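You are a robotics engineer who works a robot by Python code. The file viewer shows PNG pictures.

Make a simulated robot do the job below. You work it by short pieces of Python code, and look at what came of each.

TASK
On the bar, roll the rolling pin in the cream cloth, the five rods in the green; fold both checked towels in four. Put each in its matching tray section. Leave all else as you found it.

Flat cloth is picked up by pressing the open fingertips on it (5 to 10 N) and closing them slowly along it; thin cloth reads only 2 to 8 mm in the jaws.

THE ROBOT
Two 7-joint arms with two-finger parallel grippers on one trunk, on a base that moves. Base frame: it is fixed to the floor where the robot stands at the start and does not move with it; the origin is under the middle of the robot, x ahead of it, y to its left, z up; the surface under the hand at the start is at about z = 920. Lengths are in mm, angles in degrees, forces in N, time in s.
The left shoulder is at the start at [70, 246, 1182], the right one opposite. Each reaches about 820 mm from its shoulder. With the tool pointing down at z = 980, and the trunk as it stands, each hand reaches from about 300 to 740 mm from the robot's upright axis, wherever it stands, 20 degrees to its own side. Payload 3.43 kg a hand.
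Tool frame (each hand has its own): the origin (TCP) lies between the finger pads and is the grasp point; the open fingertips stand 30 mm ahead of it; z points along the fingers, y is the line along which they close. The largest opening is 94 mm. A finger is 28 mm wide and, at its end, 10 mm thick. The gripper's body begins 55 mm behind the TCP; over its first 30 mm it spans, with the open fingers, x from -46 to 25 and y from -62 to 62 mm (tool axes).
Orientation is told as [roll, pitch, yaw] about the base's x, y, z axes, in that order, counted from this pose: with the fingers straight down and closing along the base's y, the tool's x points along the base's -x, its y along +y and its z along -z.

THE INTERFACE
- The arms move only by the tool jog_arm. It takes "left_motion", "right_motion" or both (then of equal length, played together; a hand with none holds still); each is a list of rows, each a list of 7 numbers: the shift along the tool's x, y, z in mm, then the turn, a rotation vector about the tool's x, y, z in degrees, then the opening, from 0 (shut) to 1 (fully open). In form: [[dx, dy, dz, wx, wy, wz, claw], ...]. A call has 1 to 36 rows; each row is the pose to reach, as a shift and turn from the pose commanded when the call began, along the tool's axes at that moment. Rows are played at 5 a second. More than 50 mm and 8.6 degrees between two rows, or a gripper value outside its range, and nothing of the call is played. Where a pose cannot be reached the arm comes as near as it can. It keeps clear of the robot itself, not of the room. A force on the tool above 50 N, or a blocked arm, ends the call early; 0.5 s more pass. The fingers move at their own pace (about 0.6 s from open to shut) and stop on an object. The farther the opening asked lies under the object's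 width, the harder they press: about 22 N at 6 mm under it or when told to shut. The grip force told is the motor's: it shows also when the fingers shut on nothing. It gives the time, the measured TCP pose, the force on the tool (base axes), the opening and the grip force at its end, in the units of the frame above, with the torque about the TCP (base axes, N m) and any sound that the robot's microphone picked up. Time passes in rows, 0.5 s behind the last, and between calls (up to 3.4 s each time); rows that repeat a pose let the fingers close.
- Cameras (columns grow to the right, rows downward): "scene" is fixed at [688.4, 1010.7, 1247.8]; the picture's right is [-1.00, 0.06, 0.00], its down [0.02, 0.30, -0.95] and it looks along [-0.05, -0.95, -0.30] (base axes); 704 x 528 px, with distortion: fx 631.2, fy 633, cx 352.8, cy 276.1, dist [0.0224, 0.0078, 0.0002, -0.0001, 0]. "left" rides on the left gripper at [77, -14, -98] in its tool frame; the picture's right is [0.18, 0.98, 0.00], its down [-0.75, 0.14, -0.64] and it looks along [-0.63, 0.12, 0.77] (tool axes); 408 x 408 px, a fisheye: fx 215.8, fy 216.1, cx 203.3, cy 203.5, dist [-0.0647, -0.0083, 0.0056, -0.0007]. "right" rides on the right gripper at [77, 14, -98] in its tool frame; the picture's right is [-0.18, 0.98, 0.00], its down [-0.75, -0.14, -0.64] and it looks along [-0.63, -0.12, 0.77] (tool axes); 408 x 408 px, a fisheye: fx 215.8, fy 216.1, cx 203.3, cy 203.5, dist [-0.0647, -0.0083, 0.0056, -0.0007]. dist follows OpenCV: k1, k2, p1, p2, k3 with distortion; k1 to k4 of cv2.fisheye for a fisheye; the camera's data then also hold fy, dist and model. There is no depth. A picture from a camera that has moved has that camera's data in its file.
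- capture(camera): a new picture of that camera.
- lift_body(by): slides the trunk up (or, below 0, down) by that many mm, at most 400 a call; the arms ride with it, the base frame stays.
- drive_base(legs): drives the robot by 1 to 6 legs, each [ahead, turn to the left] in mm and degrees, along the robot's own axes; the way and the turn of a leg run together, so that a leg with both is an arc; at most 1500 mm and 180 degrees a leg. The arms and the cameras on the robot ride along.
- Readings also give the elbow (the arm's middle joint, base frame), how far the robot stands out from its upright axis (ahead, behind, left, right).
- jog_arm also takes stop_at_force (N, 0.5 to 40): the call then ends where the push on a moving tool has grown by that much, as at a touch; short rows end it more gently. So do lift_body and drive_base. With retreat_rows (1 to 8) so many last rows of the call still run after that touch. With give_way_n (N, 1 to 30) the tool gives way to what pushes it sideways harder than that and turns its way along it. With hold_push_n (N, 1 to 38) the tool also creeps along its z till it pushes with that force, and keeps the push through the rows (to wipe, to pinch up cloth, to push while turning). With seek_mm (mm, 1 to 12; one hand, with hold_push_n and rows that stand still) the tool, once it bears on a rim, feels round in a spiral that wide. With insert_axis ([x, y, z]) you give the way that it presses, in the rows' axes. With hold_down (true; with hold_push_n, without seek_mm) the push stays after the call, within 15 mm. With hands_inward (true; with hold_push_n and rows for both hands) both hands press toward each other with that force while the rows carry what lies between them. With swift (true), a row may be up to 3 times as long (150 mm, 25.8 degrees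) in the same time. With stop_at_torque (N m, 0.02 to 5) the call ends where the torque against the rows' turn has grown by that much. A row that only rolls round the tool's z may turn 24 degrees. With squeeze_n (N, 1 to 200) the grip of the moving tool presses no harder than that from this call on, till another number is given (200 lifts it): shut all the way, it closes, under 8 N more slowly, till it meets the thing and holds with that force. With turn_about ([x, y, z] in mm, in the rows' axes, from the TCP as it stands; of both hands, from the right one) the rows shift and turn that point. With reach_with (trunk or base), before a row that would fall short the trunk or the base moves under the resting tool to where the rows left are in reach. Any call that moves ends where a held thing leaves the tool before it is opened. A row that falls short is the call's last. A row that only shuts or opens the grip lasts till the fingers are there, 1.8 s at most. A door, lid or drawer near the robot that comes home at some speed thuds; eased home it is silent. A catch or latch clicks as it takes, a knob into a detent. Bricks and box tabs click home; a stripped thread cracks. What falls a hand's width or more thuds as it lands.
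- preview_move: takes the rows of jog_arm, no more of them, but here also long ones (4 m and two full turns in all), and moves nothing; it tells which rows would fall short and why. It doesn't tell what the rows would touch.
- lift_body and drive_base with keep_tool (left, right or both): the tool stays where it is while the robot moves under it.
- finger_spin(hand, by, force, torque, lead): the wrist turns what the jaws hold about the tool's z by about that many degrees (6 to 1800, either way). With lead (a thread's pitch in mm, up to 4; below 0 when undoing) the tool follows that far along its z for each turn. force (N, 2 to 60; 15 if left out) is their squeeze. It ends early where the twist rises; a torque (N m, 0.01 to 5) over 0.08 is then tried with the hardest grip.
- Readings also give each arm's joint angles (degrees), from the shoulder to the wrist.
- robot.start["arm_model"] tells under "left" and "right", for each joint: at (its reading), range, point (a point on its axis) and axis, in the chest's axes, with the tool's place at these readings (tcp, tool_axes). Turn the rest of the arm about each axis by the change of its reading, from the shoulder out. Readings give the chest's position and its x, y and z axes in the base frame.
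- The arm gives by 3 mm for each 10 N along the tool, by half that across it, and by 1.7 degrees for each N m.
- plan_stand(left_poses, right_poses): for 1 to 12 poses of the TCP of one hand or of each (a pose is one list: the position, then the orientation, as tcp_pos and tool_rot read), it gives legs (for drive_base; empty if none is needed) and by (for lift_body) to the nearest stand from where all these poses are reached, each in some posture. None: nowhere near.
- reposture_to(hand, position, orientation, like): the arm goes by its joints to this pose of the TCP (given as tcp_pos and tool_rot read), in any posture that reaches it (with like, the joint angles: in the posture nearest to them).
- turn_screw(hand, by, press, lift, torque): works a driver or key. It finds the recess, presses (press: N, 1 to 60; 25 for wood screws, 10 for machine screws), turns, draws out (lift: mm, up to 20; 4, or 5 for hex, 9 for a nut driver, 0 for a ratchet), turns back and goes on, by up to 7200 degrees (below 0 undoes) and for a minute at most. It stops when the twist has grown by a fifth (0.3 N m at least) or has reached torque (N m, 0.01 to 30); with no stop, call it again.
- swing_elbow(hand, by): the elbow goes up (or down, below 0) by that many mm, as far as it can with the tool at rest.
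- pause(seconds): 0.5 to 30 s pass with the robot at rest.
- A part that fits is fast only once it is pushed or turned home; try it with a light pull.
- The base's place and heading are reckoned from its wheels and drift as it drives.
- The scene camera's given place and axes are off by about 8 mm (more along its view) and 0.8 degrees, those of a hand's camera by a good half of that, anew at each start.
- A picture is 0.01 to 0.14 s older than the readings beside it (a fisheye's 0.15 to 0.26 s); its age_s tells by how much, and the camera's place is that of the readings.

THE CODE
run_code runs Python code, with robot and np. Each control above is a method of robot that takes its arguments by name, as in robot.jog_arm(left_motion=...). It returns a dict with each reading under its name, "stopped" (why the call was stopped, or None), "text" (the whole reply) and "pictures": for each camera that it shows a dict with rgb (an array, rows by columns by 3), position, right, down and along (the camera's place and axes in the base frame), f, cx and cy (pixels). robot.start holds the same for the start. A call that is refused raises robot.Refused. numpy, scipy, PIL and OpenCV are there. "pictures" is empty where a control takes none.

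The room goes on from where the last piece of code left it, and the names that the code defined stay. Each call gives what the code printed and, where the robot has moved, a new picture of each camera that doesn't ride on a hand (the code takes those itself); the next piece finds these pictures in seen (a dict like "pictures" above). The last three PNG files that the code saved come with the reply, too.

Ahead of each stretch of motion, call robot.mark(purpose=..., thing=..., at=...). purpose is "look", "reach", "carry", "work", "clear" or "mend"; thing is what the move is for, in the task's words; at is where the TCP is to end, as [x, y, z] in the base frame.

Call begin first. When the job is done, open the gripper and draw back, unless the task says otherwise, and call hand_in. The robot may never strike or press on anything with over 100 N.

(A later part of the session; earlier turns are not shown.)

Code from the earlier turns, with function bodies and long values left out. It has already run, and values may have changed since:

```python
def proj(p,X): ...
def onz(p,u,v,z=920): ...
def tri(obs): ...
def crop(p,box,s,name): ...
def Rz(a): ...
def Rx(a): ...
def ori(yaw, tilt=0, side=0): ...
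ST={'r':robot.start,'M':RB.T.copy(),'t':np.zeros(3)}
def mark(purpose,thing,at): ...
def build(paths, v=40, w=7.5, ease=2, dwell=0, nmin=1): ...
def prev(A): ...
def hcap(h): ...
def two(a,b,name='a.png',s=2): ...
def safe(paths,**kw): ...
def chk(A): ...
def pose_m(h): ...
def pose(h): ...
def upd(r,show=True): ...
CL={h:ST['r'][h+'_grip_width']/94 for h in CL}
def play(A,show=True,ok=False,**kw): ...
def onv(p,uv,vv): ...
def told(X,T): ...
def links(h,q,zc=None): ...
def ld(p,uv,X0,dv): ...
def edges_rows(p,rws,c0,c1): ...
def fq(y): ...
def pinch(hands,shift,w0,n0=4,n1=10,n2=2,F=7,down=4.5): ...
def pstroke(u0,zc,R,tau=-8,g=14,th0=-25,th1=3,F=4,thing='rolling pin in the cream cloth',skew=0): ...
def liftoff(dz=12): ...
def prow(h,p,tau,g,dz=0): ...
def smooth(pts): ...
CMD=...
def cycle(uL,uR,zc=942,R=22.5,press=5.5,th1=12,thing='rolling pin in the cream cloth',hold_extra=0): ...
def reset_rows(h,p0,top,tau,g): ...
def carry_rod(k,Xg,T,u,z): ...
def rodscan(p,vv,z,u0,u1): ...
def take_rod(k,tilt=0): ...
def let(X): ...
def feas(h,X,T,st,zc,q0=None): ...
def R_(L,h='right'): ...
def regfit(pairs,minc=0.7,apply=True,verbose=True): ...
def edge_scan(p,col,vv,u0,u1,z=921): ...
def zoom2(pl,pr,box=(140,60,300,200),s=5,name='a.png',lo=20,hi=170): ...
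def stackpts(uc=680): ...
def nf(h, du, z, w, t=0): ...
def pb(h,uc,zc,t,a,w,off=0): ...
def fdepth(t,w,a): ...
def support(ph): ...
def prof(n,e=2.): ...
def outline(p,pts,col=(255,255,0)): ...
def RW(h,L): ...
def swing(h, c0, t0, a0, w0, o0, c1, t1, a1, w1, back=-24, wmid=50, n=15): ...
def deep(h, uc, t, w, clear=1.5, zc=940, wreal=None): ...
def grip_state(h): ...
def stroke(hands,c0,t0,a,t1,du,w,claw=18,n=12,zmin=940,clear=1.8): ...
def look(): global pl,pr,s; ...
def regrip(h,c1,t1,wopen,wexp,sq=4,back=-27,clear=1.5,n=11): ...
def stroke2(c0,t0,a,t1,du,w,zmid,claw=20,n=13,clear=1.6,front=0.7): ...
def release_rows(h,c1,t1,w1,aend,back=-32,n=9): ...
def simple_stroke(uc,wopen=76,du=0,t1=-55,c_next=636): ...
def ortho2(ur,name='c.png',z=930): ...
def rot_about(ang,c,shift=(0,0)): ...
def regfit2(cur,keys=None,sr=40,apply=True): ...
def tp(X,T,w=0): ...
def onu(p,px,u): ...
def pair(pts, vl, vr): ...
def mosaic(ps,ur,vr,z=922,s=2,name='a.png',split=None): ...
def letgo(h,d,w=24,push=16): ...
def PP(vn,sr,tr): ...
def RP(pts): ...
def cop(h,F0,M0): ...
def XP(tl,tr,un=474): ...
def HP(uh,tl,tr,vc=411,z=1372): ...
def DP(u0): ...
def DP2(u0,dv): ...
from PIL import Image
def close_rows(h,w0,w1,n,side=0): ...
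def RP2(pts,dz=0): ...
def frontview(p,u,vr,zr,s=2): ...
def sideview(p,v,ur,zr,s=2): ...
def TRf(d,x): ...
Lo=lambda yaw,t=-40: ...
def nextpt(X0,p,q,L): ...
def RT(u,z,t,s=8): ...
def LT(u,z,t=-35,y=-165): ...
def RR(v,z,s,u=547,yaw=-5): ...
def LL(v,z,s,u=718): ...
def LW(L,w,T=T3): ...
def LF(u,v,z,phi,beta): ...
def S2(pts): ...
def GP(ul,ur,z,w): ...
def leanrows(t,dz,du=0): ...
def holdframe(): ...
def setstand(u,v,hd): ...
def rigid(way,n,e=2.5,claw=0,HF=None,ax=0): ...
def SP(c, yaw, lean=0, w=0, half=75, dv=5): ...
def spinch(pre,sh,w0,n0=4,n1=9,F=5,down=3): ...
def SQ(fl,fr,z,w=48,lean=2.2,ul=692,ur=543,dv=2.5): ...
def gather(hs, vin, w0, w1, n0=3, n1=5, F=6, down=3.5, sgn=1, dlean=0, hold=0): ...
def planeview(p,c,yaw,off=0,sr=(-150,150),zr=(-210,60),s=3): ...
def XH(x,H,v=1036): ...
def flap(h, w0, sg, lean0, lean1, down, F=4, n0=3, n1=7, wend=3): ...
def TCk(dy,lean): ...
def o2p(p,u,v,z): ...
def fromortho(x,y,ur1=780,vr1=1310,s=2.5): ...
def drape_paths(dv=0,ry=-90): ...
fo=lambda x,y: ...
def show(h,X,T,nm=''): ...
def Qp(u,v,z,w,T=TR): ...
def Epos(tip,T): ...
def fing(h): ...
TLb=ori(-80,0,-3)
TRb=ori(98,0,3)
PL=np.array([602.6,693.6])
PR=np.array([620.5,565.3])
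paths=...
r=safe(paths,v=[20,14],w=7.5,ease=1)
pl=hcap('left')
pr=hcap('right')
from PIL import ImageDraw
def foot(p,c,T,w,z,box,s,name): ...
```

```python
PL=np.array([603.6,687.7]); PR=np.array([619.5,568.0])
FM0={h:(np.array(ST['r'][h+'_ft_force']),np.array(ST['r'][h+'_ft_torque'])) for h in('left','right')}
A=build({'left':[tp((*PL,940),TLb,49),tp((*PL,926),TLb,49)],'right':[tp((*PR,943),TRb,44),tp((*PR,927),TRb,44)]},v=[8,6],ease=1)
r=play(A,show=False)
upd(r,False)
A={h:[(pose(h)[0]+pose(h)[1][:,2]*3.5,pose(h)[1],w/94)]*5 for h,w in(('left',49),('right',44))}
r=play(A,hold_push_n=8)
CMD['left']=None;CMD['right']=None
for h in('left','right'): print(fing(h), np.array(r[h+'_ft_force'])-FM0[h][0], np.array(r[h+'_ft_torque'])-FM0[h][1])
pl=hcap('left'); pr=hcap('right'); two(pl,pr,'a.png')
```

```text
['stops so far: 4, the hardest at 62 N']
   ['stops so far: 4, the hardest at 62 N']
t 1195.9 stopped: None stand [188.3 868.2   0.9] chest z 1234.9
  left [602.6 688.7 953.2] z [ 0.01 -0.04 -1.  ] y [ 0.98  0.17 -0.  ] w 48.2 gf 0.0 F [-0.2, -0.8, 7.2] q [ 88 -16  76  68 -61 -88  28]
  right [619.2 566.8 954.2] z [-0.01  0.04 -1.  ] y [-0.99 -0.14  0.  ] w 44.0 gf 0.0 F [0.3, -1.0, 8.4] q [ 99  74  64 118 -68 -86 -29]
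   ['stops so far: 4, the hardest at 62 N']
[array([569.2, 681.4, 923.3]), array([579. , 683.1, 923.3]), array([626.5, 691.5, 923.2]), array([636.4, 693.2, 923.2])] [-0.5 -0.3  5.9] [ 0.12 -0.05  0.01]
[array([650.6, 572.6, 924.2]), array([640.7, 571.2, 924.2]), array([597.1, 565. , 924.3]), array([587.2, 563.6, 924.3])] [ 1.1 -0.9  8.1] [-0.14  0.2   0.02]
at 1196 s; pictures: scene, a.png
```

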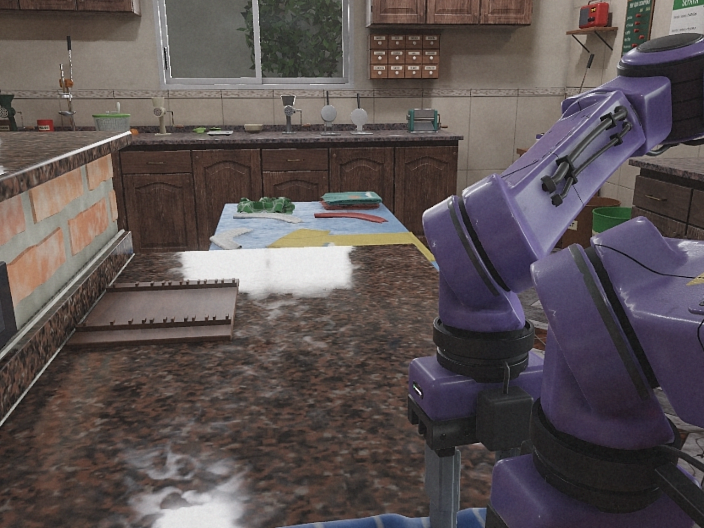

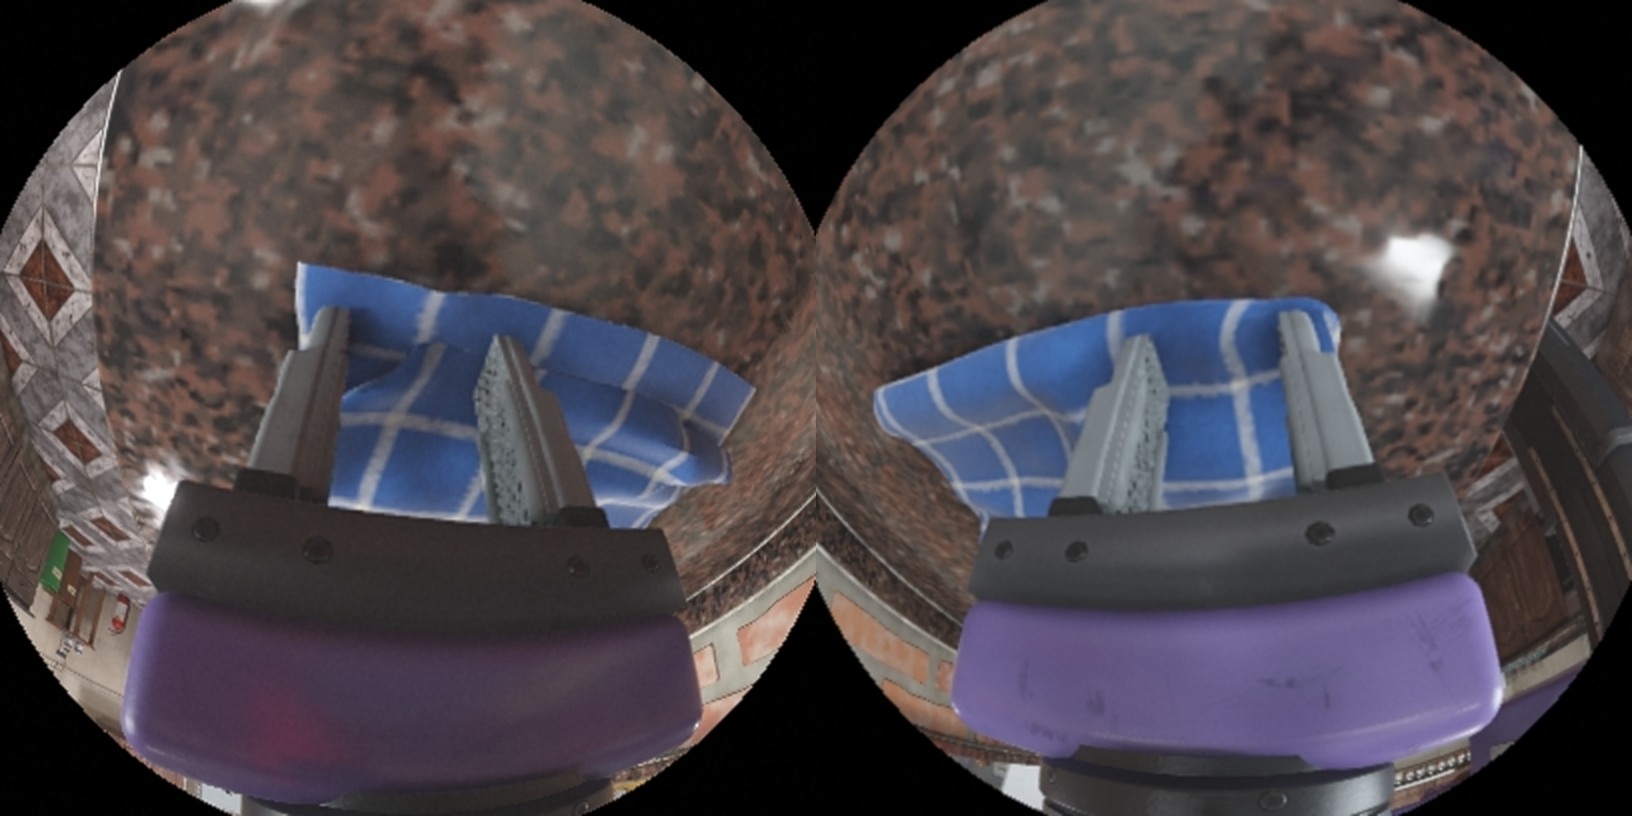

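```python
A={}
A.update(flap('left',49,-1,-0.4,-0.4,2.5,n0=2,n1=11)); A.update(flap('right',44,1,0.6,0.3,2.5,n0=2,n1=11))
mark('work','blue checked towel',A['left'][-1][0])
r=play(A,hold_push_n=9)
for h in('left','right'): CMD[h]=None; CL[h]=0
pl=hcap('left'); pr=hcap('right'); two(pl,pr,'a.png')
print(fing('left'),fing('right'))
```

```text
t 1203.9 stopped: None stand [188.2 868.3   0.9] chest z 1235.0
  left [623.7 692.4 953.3] z [ 0.01 -0.06 -1.  ] y [0.98 0.17 0.  ] w 6.8 gf 9.3 F [-1.8, -2.1, 9.0] q [ 88 -16  76  64 -60 -88  24]
  right [638.4 570.5 953.2] z [-0.    0.05 -1.  ] y [-0.99 -0.14 -0.  ] w 2.8 gf 8.6 F [-1.8, 0.8, 10.2] q [ 99  70  64 113 -67 -84 -30]
   ['stops so far: 4, the hardest at 62 N']
[array([610.8, 688.3, 923.3]), array([620.7, 690.1, 923.3]), array([627.3, 691.3, 923.3]), array([637.2, 693. , 923.3])] [array([649.6, 573.5, 923.3]), array([639.6, 572.1, 923.2]), array([636.9, 571.7, 923.2]), array([627. , 570.4, 923.2])]
at 1204 s; pictures: scene, a.png
```

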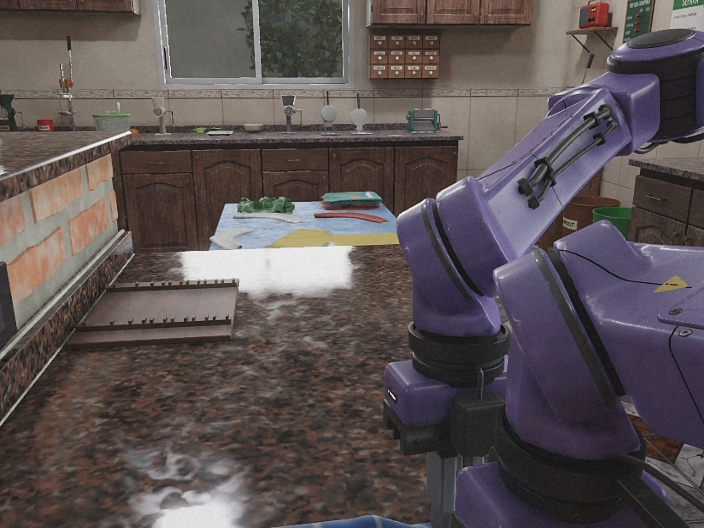

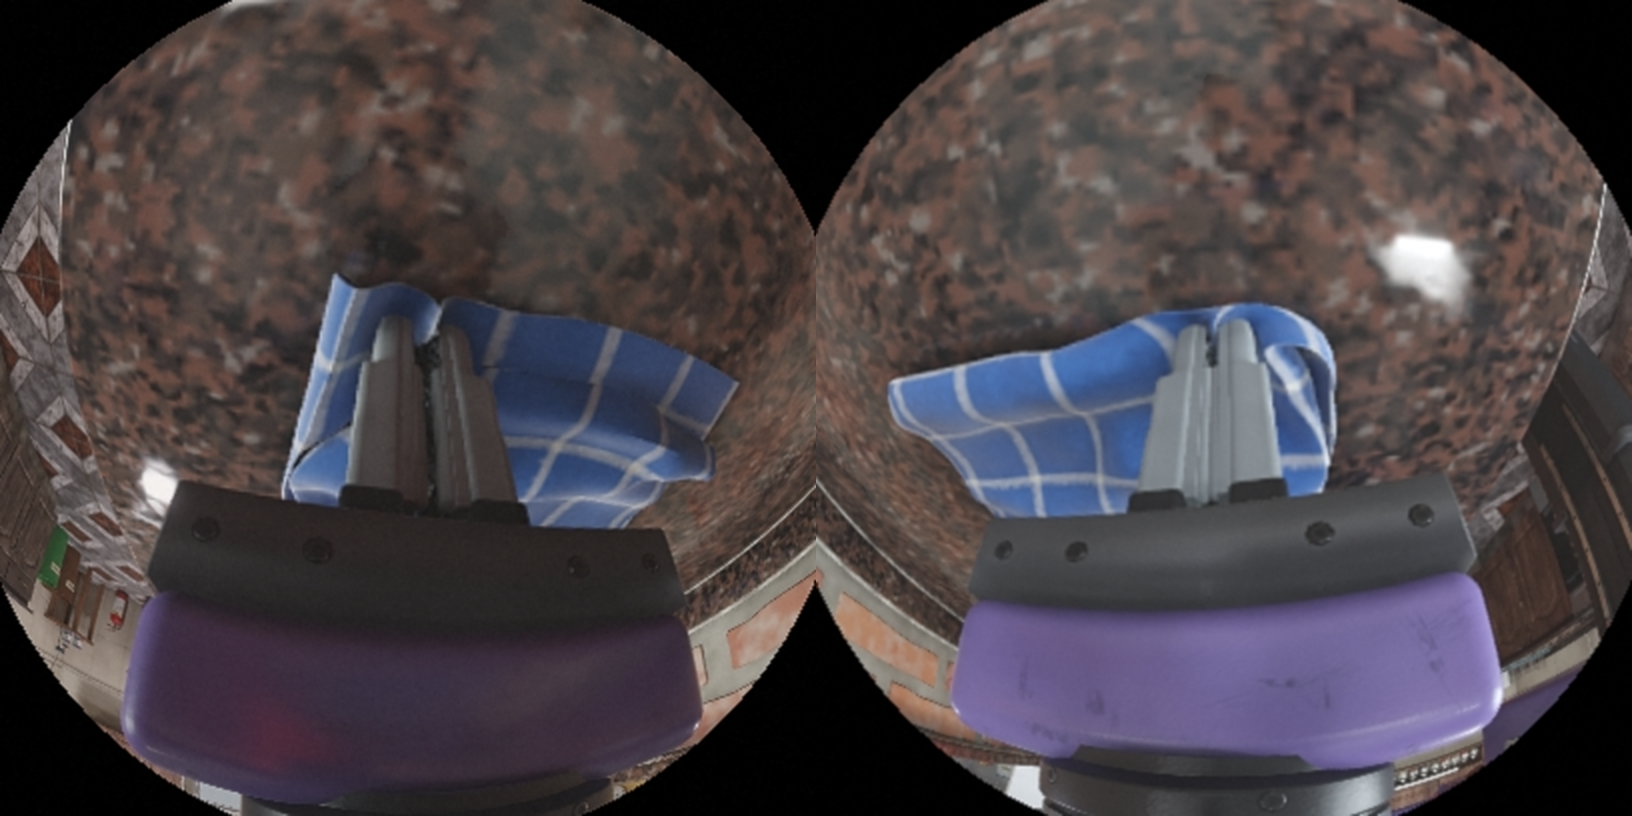

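```python
paths={'left':[tp((623.5,690,932),TLb,0),tp((622,690,955),TLb,0)],'right':[tp((637.5,572.5,932),TRb,0),tp((636,573.5,955),TRb,0)]}
mark('carry','blue checked towel',paths['left'][-1][0])
r=safe(paths,v=[6,12],ease=1)
assert r
pl=hcap('left'); pr=hcap('right'); two(pl,pr,'a.png')
```

```text
t 1205.3 stopped: None stand [188.3 868.2   0.9] chest z 1234.9
  left [624.  691.2 980.6] z [-0.   -0.04 -1.  ] y [ 0.98  0.17 -0.01] w 3.2 gf 22.2 F [-0.1, -1.3, 0.1] q [ 91 -16  77  64 -55 -91  25]
  right [637.8 571.1 980.6] z [-0.    0.05 -1.  ] y [-0.99 -0.14 -0.  ] w 2.4 gf 7.8 F [-0.6, 0.3, -0.7] q [103  72  64 115 -63 -89 -29]
   ['stops so far: 4, the hardest at 62 N']
at 1205 s; pictures: scene, a.png
```

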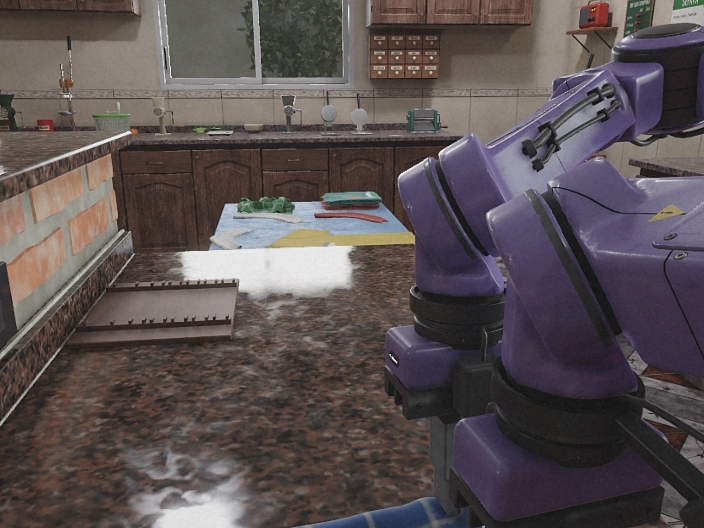

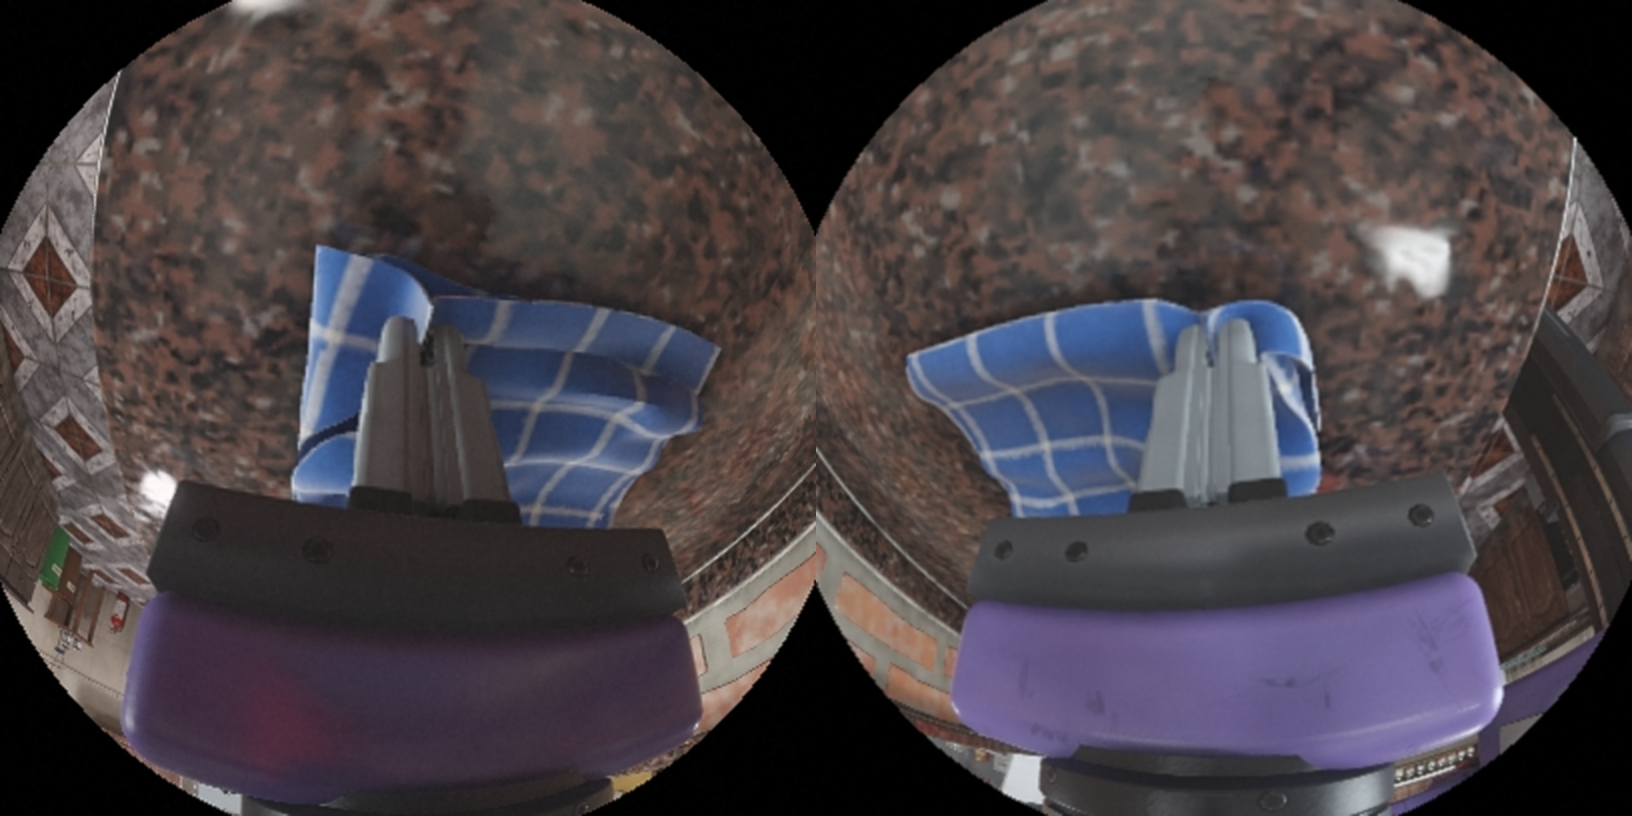

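```python
crop(pl,(130,100,380,270),5,'a.png'); crop(pr,(30,120,290,270),5,'b.png')
```

```text
at 1205 s; pictures: a.png, b.png
```

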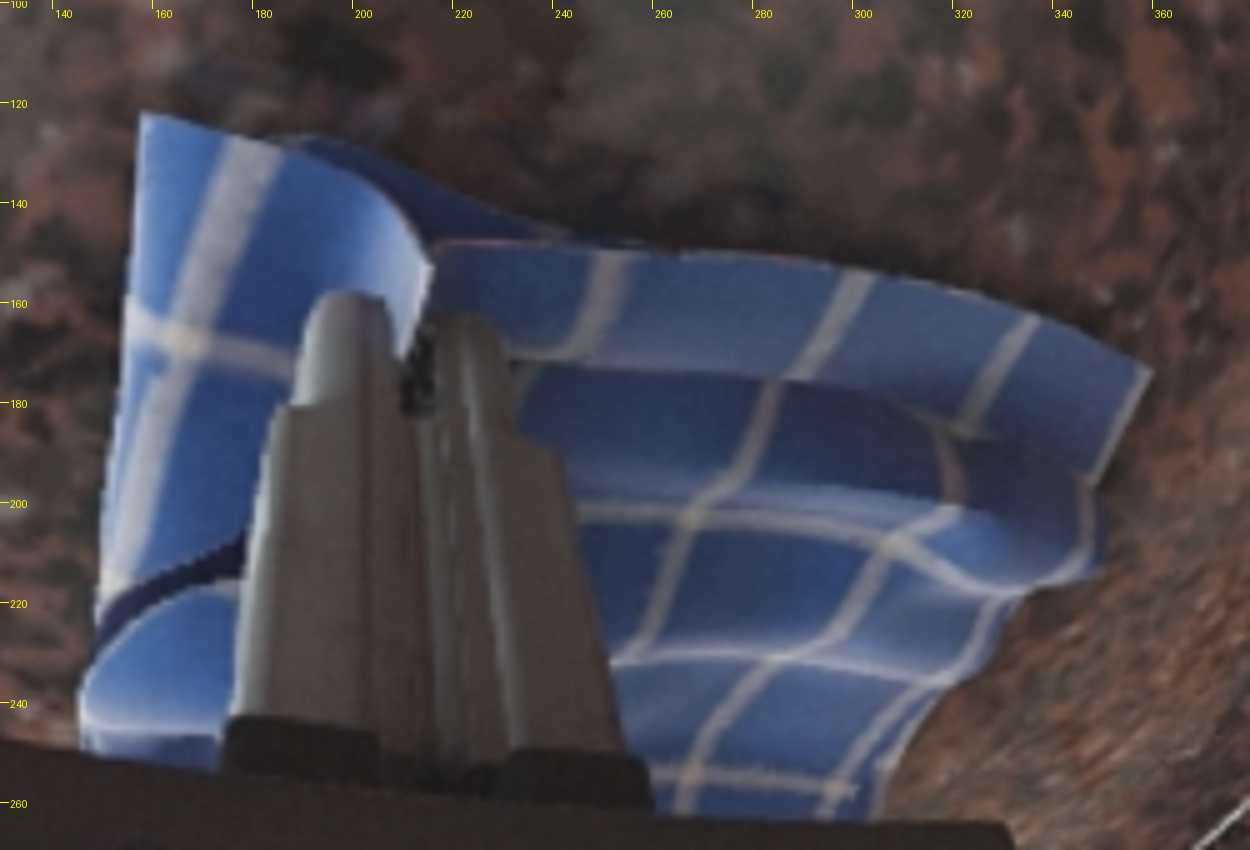

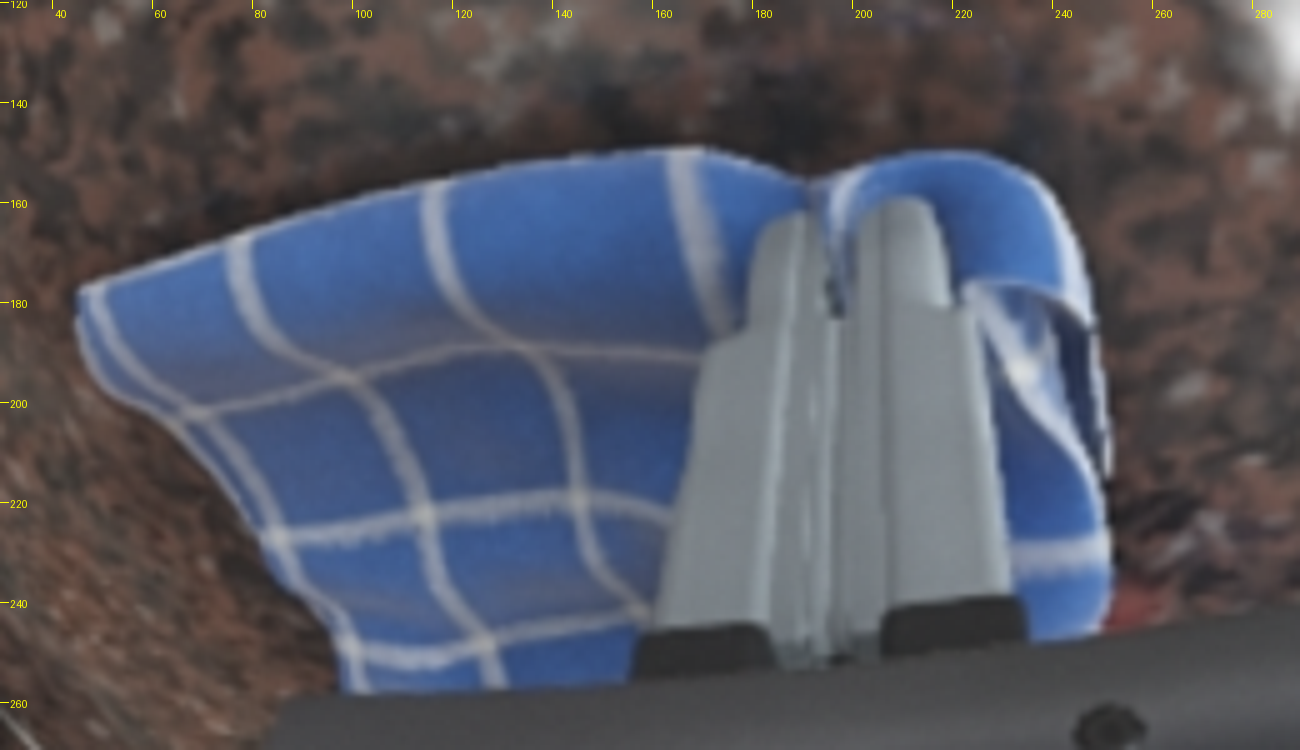

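```python
G0={h:pose(h) for h in('left','right')}
tip0={h:G0[h][0]+30*G0[h][1][:,2] for h in G0}
Mc=(tip0['left']+tip0['right'])/2; print(Mc,tip0)
OFF={h:(tip0[h]-Mc)*[1,1,0]*0.985 for h in G0}
def bw(M,th,sl,sr,w=0):
    R=Rz(th)
    return {h:tp(np.array(M,float)+R@OFF[h],Rx(s)@R@G0[h][1],w) for h,s in(('left',sl),('right',sr))}
def bpaths(L):
    W=[bw(*a) for a in L]; return {h:[w[h] for w in W] for h in G0}
L1=[((612,665,950),-22,-4,5),((592,715,951),-50,-10,13),((580,770,956),-78,-15,21),((578,825,978),-97,-18,26)]
A=build(bpaths(L1),v=25,w=5.5)
print(len(A['left']),prev(A))
L2=L1+[((580,900,1000),-97,-18,28),((582,1000,1020),-97,-18,32),((582,1100,1020),-97,-18,37),((582,1200,960),-97,-15,42)]
A2=build(bpaths(L2),v=40,w=7.5); print(len(A2['left']),prev(A2))
```

```text
[630.8  631.29 950.63] {'left': array([623.9 , 690.02, 950.62]), 'right': array([637.7 , 572.56, 950.64])}
21 every row is in reach
26 every row is in reach
at 1205 s; pictures: scene
```

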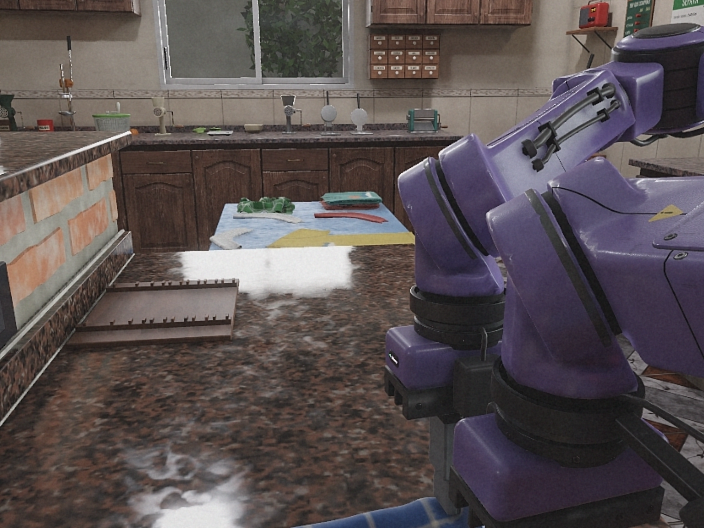

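```python
mark('carry','blue checked towel',A['left'][-1][0])
r=play(A)
pl=hcap('left'); pr=hcap('right'); two(pl,pr,'a.png')
mosaic([pl,pr],(440,760),(600,960),z=926,s=2,name='b.png')
```

```text
t 1210.2 stopped: None stand [188.2 868.3   0.9] chest z 1232.9
  left [ 638.4  833.8 1006.2] z [-0.04 -0.3  -0.95] y [ 0.05 -0.95  0.3 ] w 2.8 gf 21.3 F [0.6, -1.2, -1.0] q [ 78  23  95  99 -67 -90 -77]
  right [ 518.3  811.8 1005.8] z [ 0.05  0.44 -0.9 ] y [-0.02  0.9   0.44] w 2.4 gf 7.7 F [-0.8, -0.6, -0.4] q [103  54  66 140 -82 -57 101]
   ['stops so far: 4, the hardest at 62 N']
at 1210 s; pictures: scene, a.png, b.png
```

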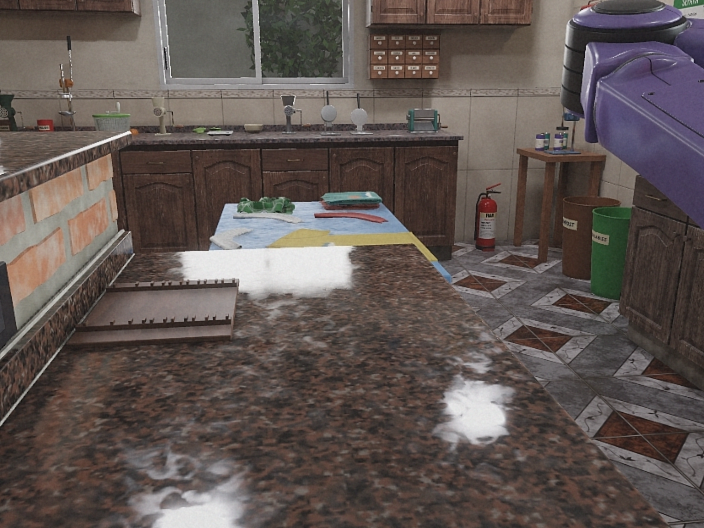

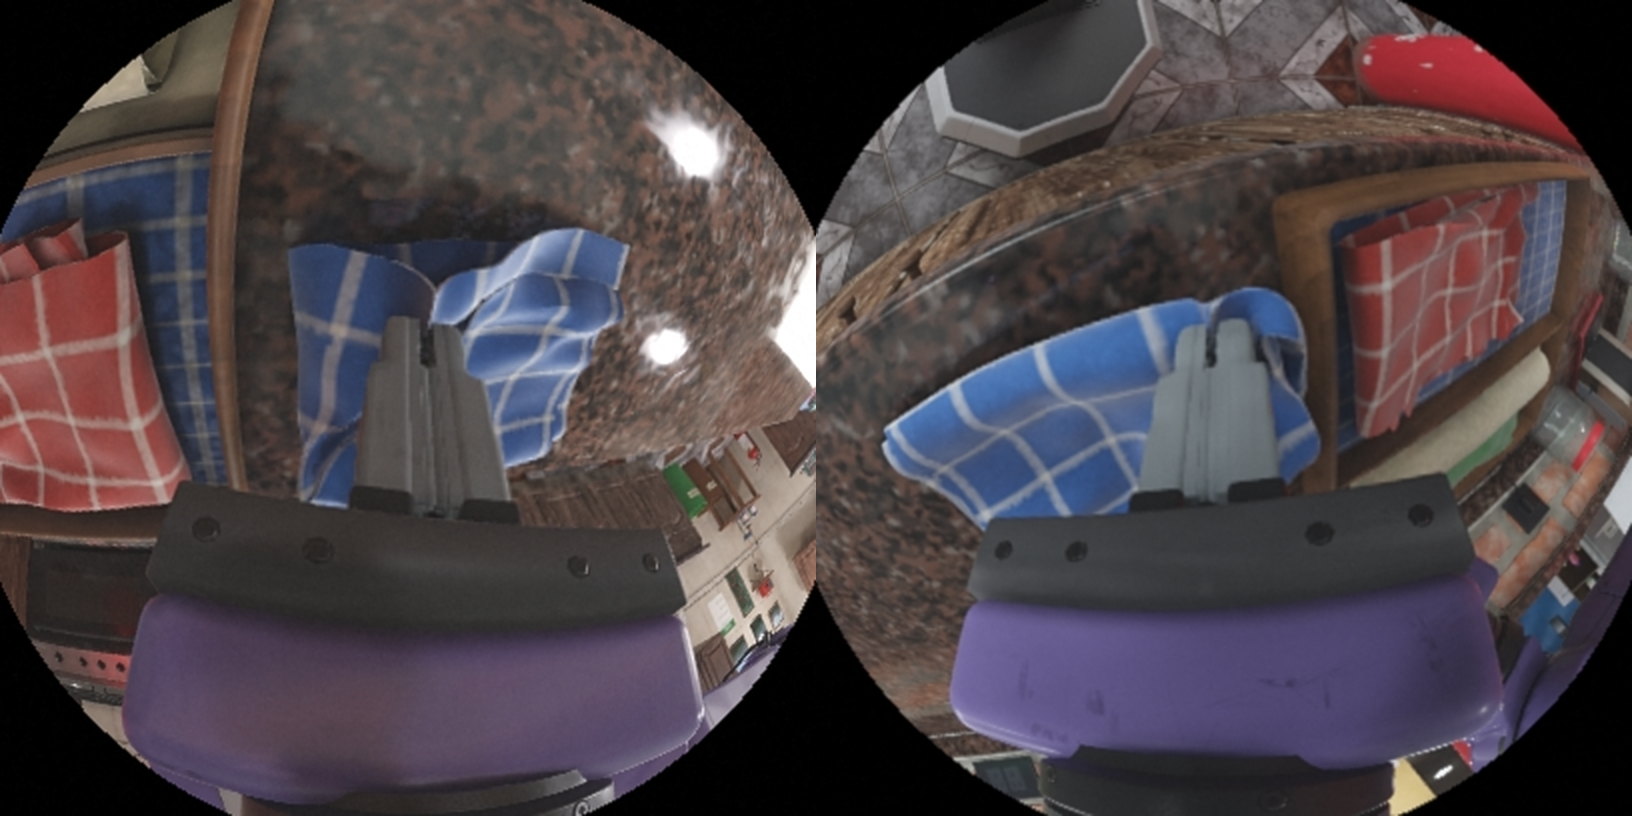

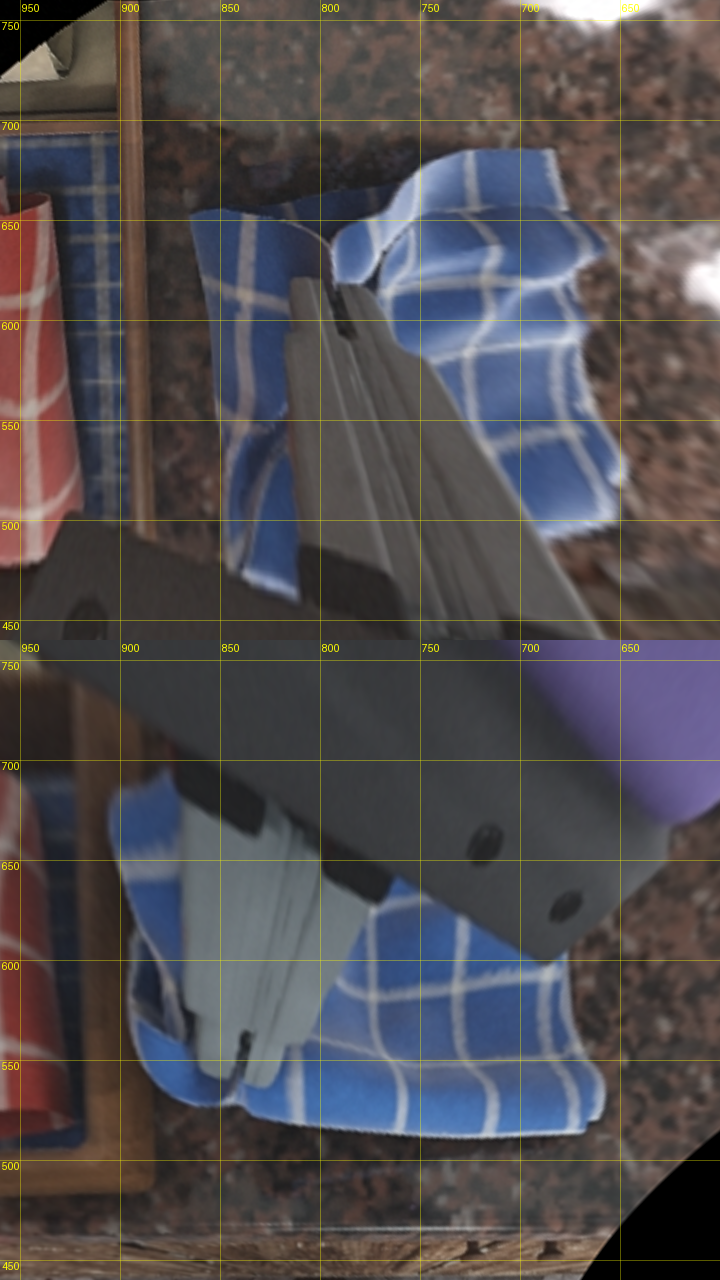

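```python
L2=[((578,850,1003),-97,-18,27),((578,920,1016),-97,-18,29),((578,1010,1022),-97,-18,32),((578,1080,1024),-97,-18,36)]
A=build(bpaths(L2),v=[20,28,28,26],w=6)
mark('carry','blue checked towel',A['left'][-1][0])
assert chk(A)
r=play(A)
pl=hcap('left'); pr=hcap('right'); two(pl,pr,'a.png')
mosaic([pl,pr],(440,760),(860,1320),z=940,s=2,name='b.png')
```

```text
t 1213.3 stopped: None stand [188.2 868.3   0.9] chest z 1233.4
  left [ 637.7 1089.2 1051.6] z [-0.04 -0.3  -0.95] y [ 0.05 -0.95  0.3 ] w 2.8 gf 22.1 F [1.3, -1.5, -0.2] q [  78   65  104  114  -49 -100 -100]
  right [ 518.1 1063.4 1047.4] z [ 0.05  0.58 -0.81] y [-0.02  0.81  0.58] w 2.4 gf 7.7 F [-0.8, -0.2, 0.1] q [ 99   6  78 109 -86 -50 124]
   ['stops so far: 4, the hardest at 62 N']
at 1213 s; pictures: scene, a.png, b.png
```

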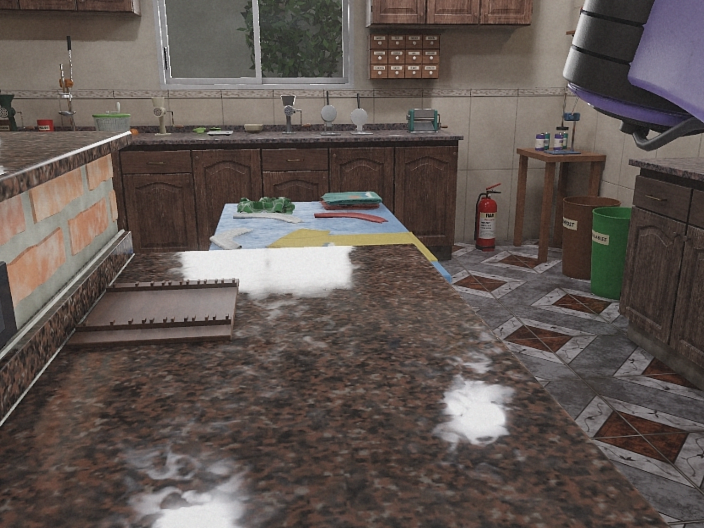

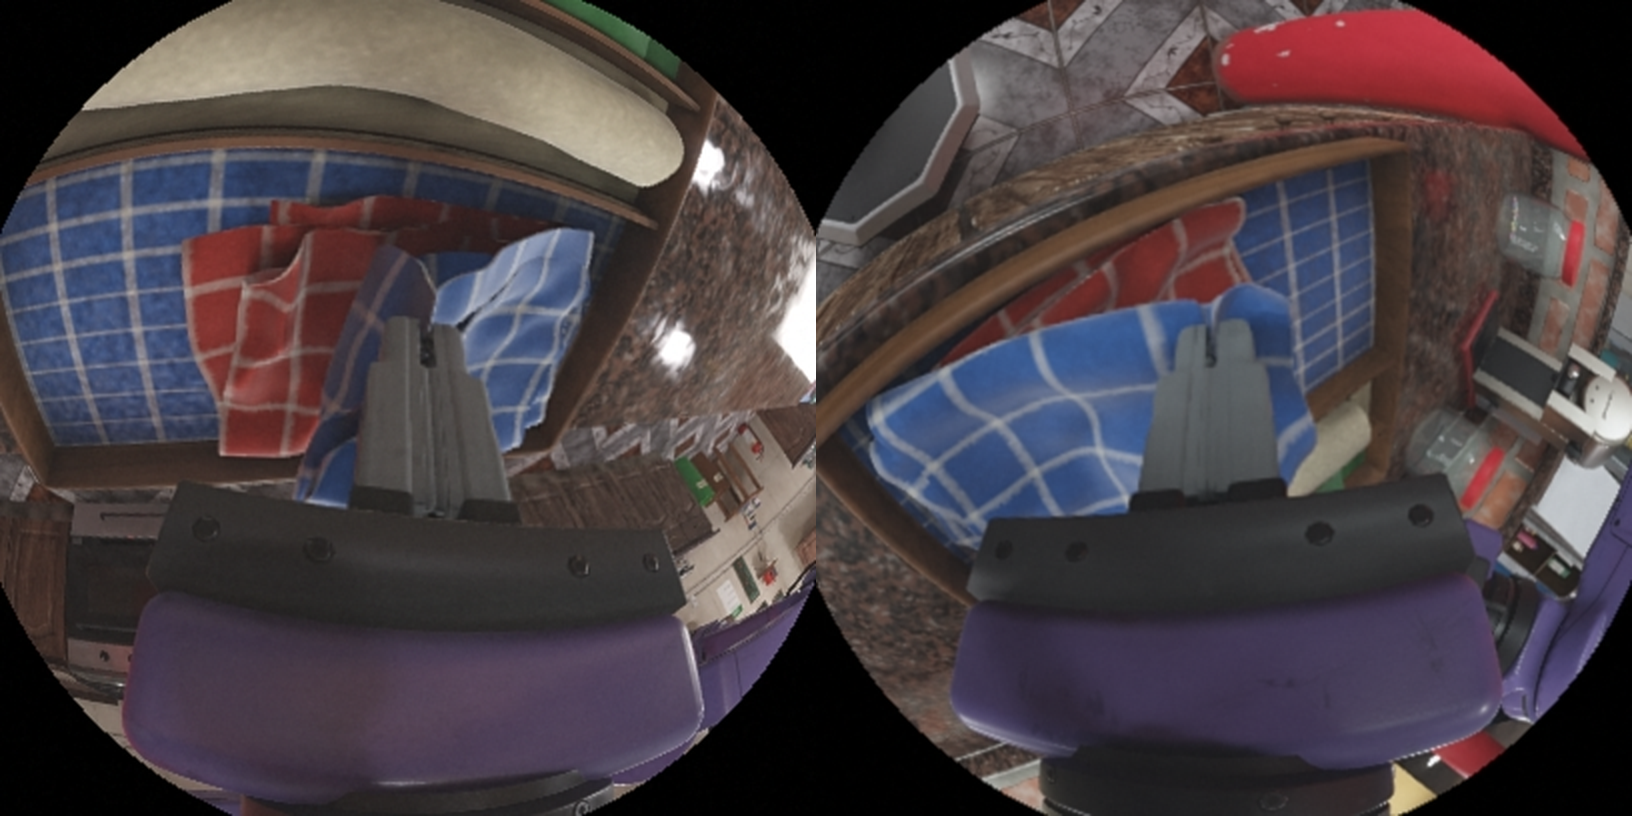

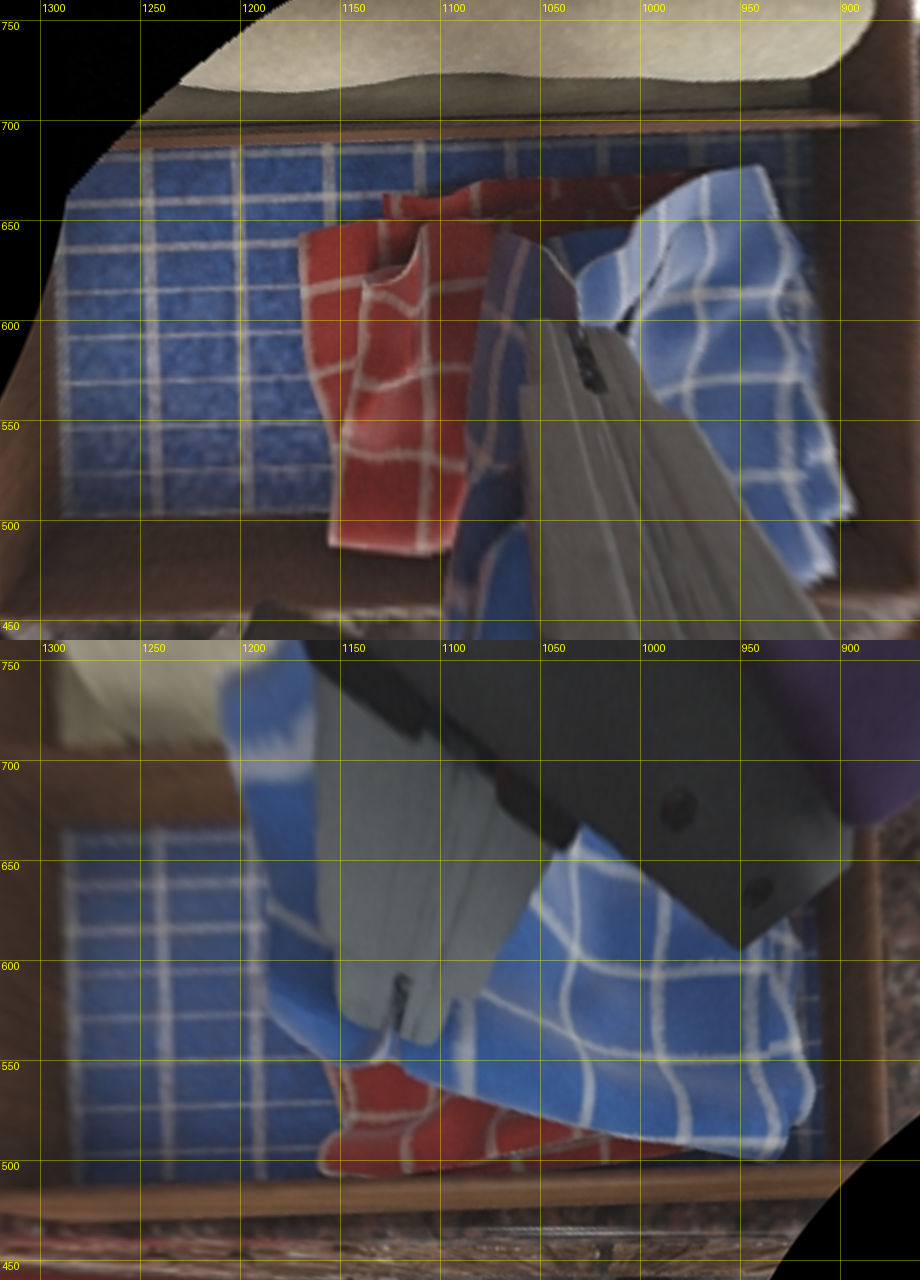

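```python
L3=[((580,1150,1018),-97,-17,39),((581,1208,996),-97,-15,42),((581,1215,972),-97,-14,42),((581,1210,953),-97,-13,42)]
P=bpaths(L3)
X,T,w=P['left'][-1]; P['left'][-1]=(X+np.array([0,0,-6]),T,w)
A=build(P,v=[26,22,14,10],w=6)
mark('carry','blue checked towel',A['left'][-1][0])
assert chk(A)
r=play(A)
pl=hcap('left'); pr=hcap('right'); two(pl,pr,'a.png')
mosaic([pl,pr],(440,760),(860,1320),z=940,s=2,name='b.png')
```

```text
t 1216.3 stopped: None stand [188.2 868.3   0.9] chest z 1233.7
  left [ 640.8 1216.5  976.3] z [-0.04 -0.22 -0.98] y [ 0.05 -0.98  0.21] w 2.8 gf 21.7 F [0.3, -0.6, 0.7] q [  69   76  102  106  -56  -95 -122]
  right [ 521.5 1190.8  975.1] z [ 0.05  0.67 -0.74] y [-0.02  0.74  0.67] w 2.4 gf 7.7 F [-1.1, 0.5, 0.4] q [ 86 -17  74  79 -96 -40 117]
   ['stops so far: 4, the hardest at 62 N']
at 1216 s; pictures: scene, a.png, b.png
```

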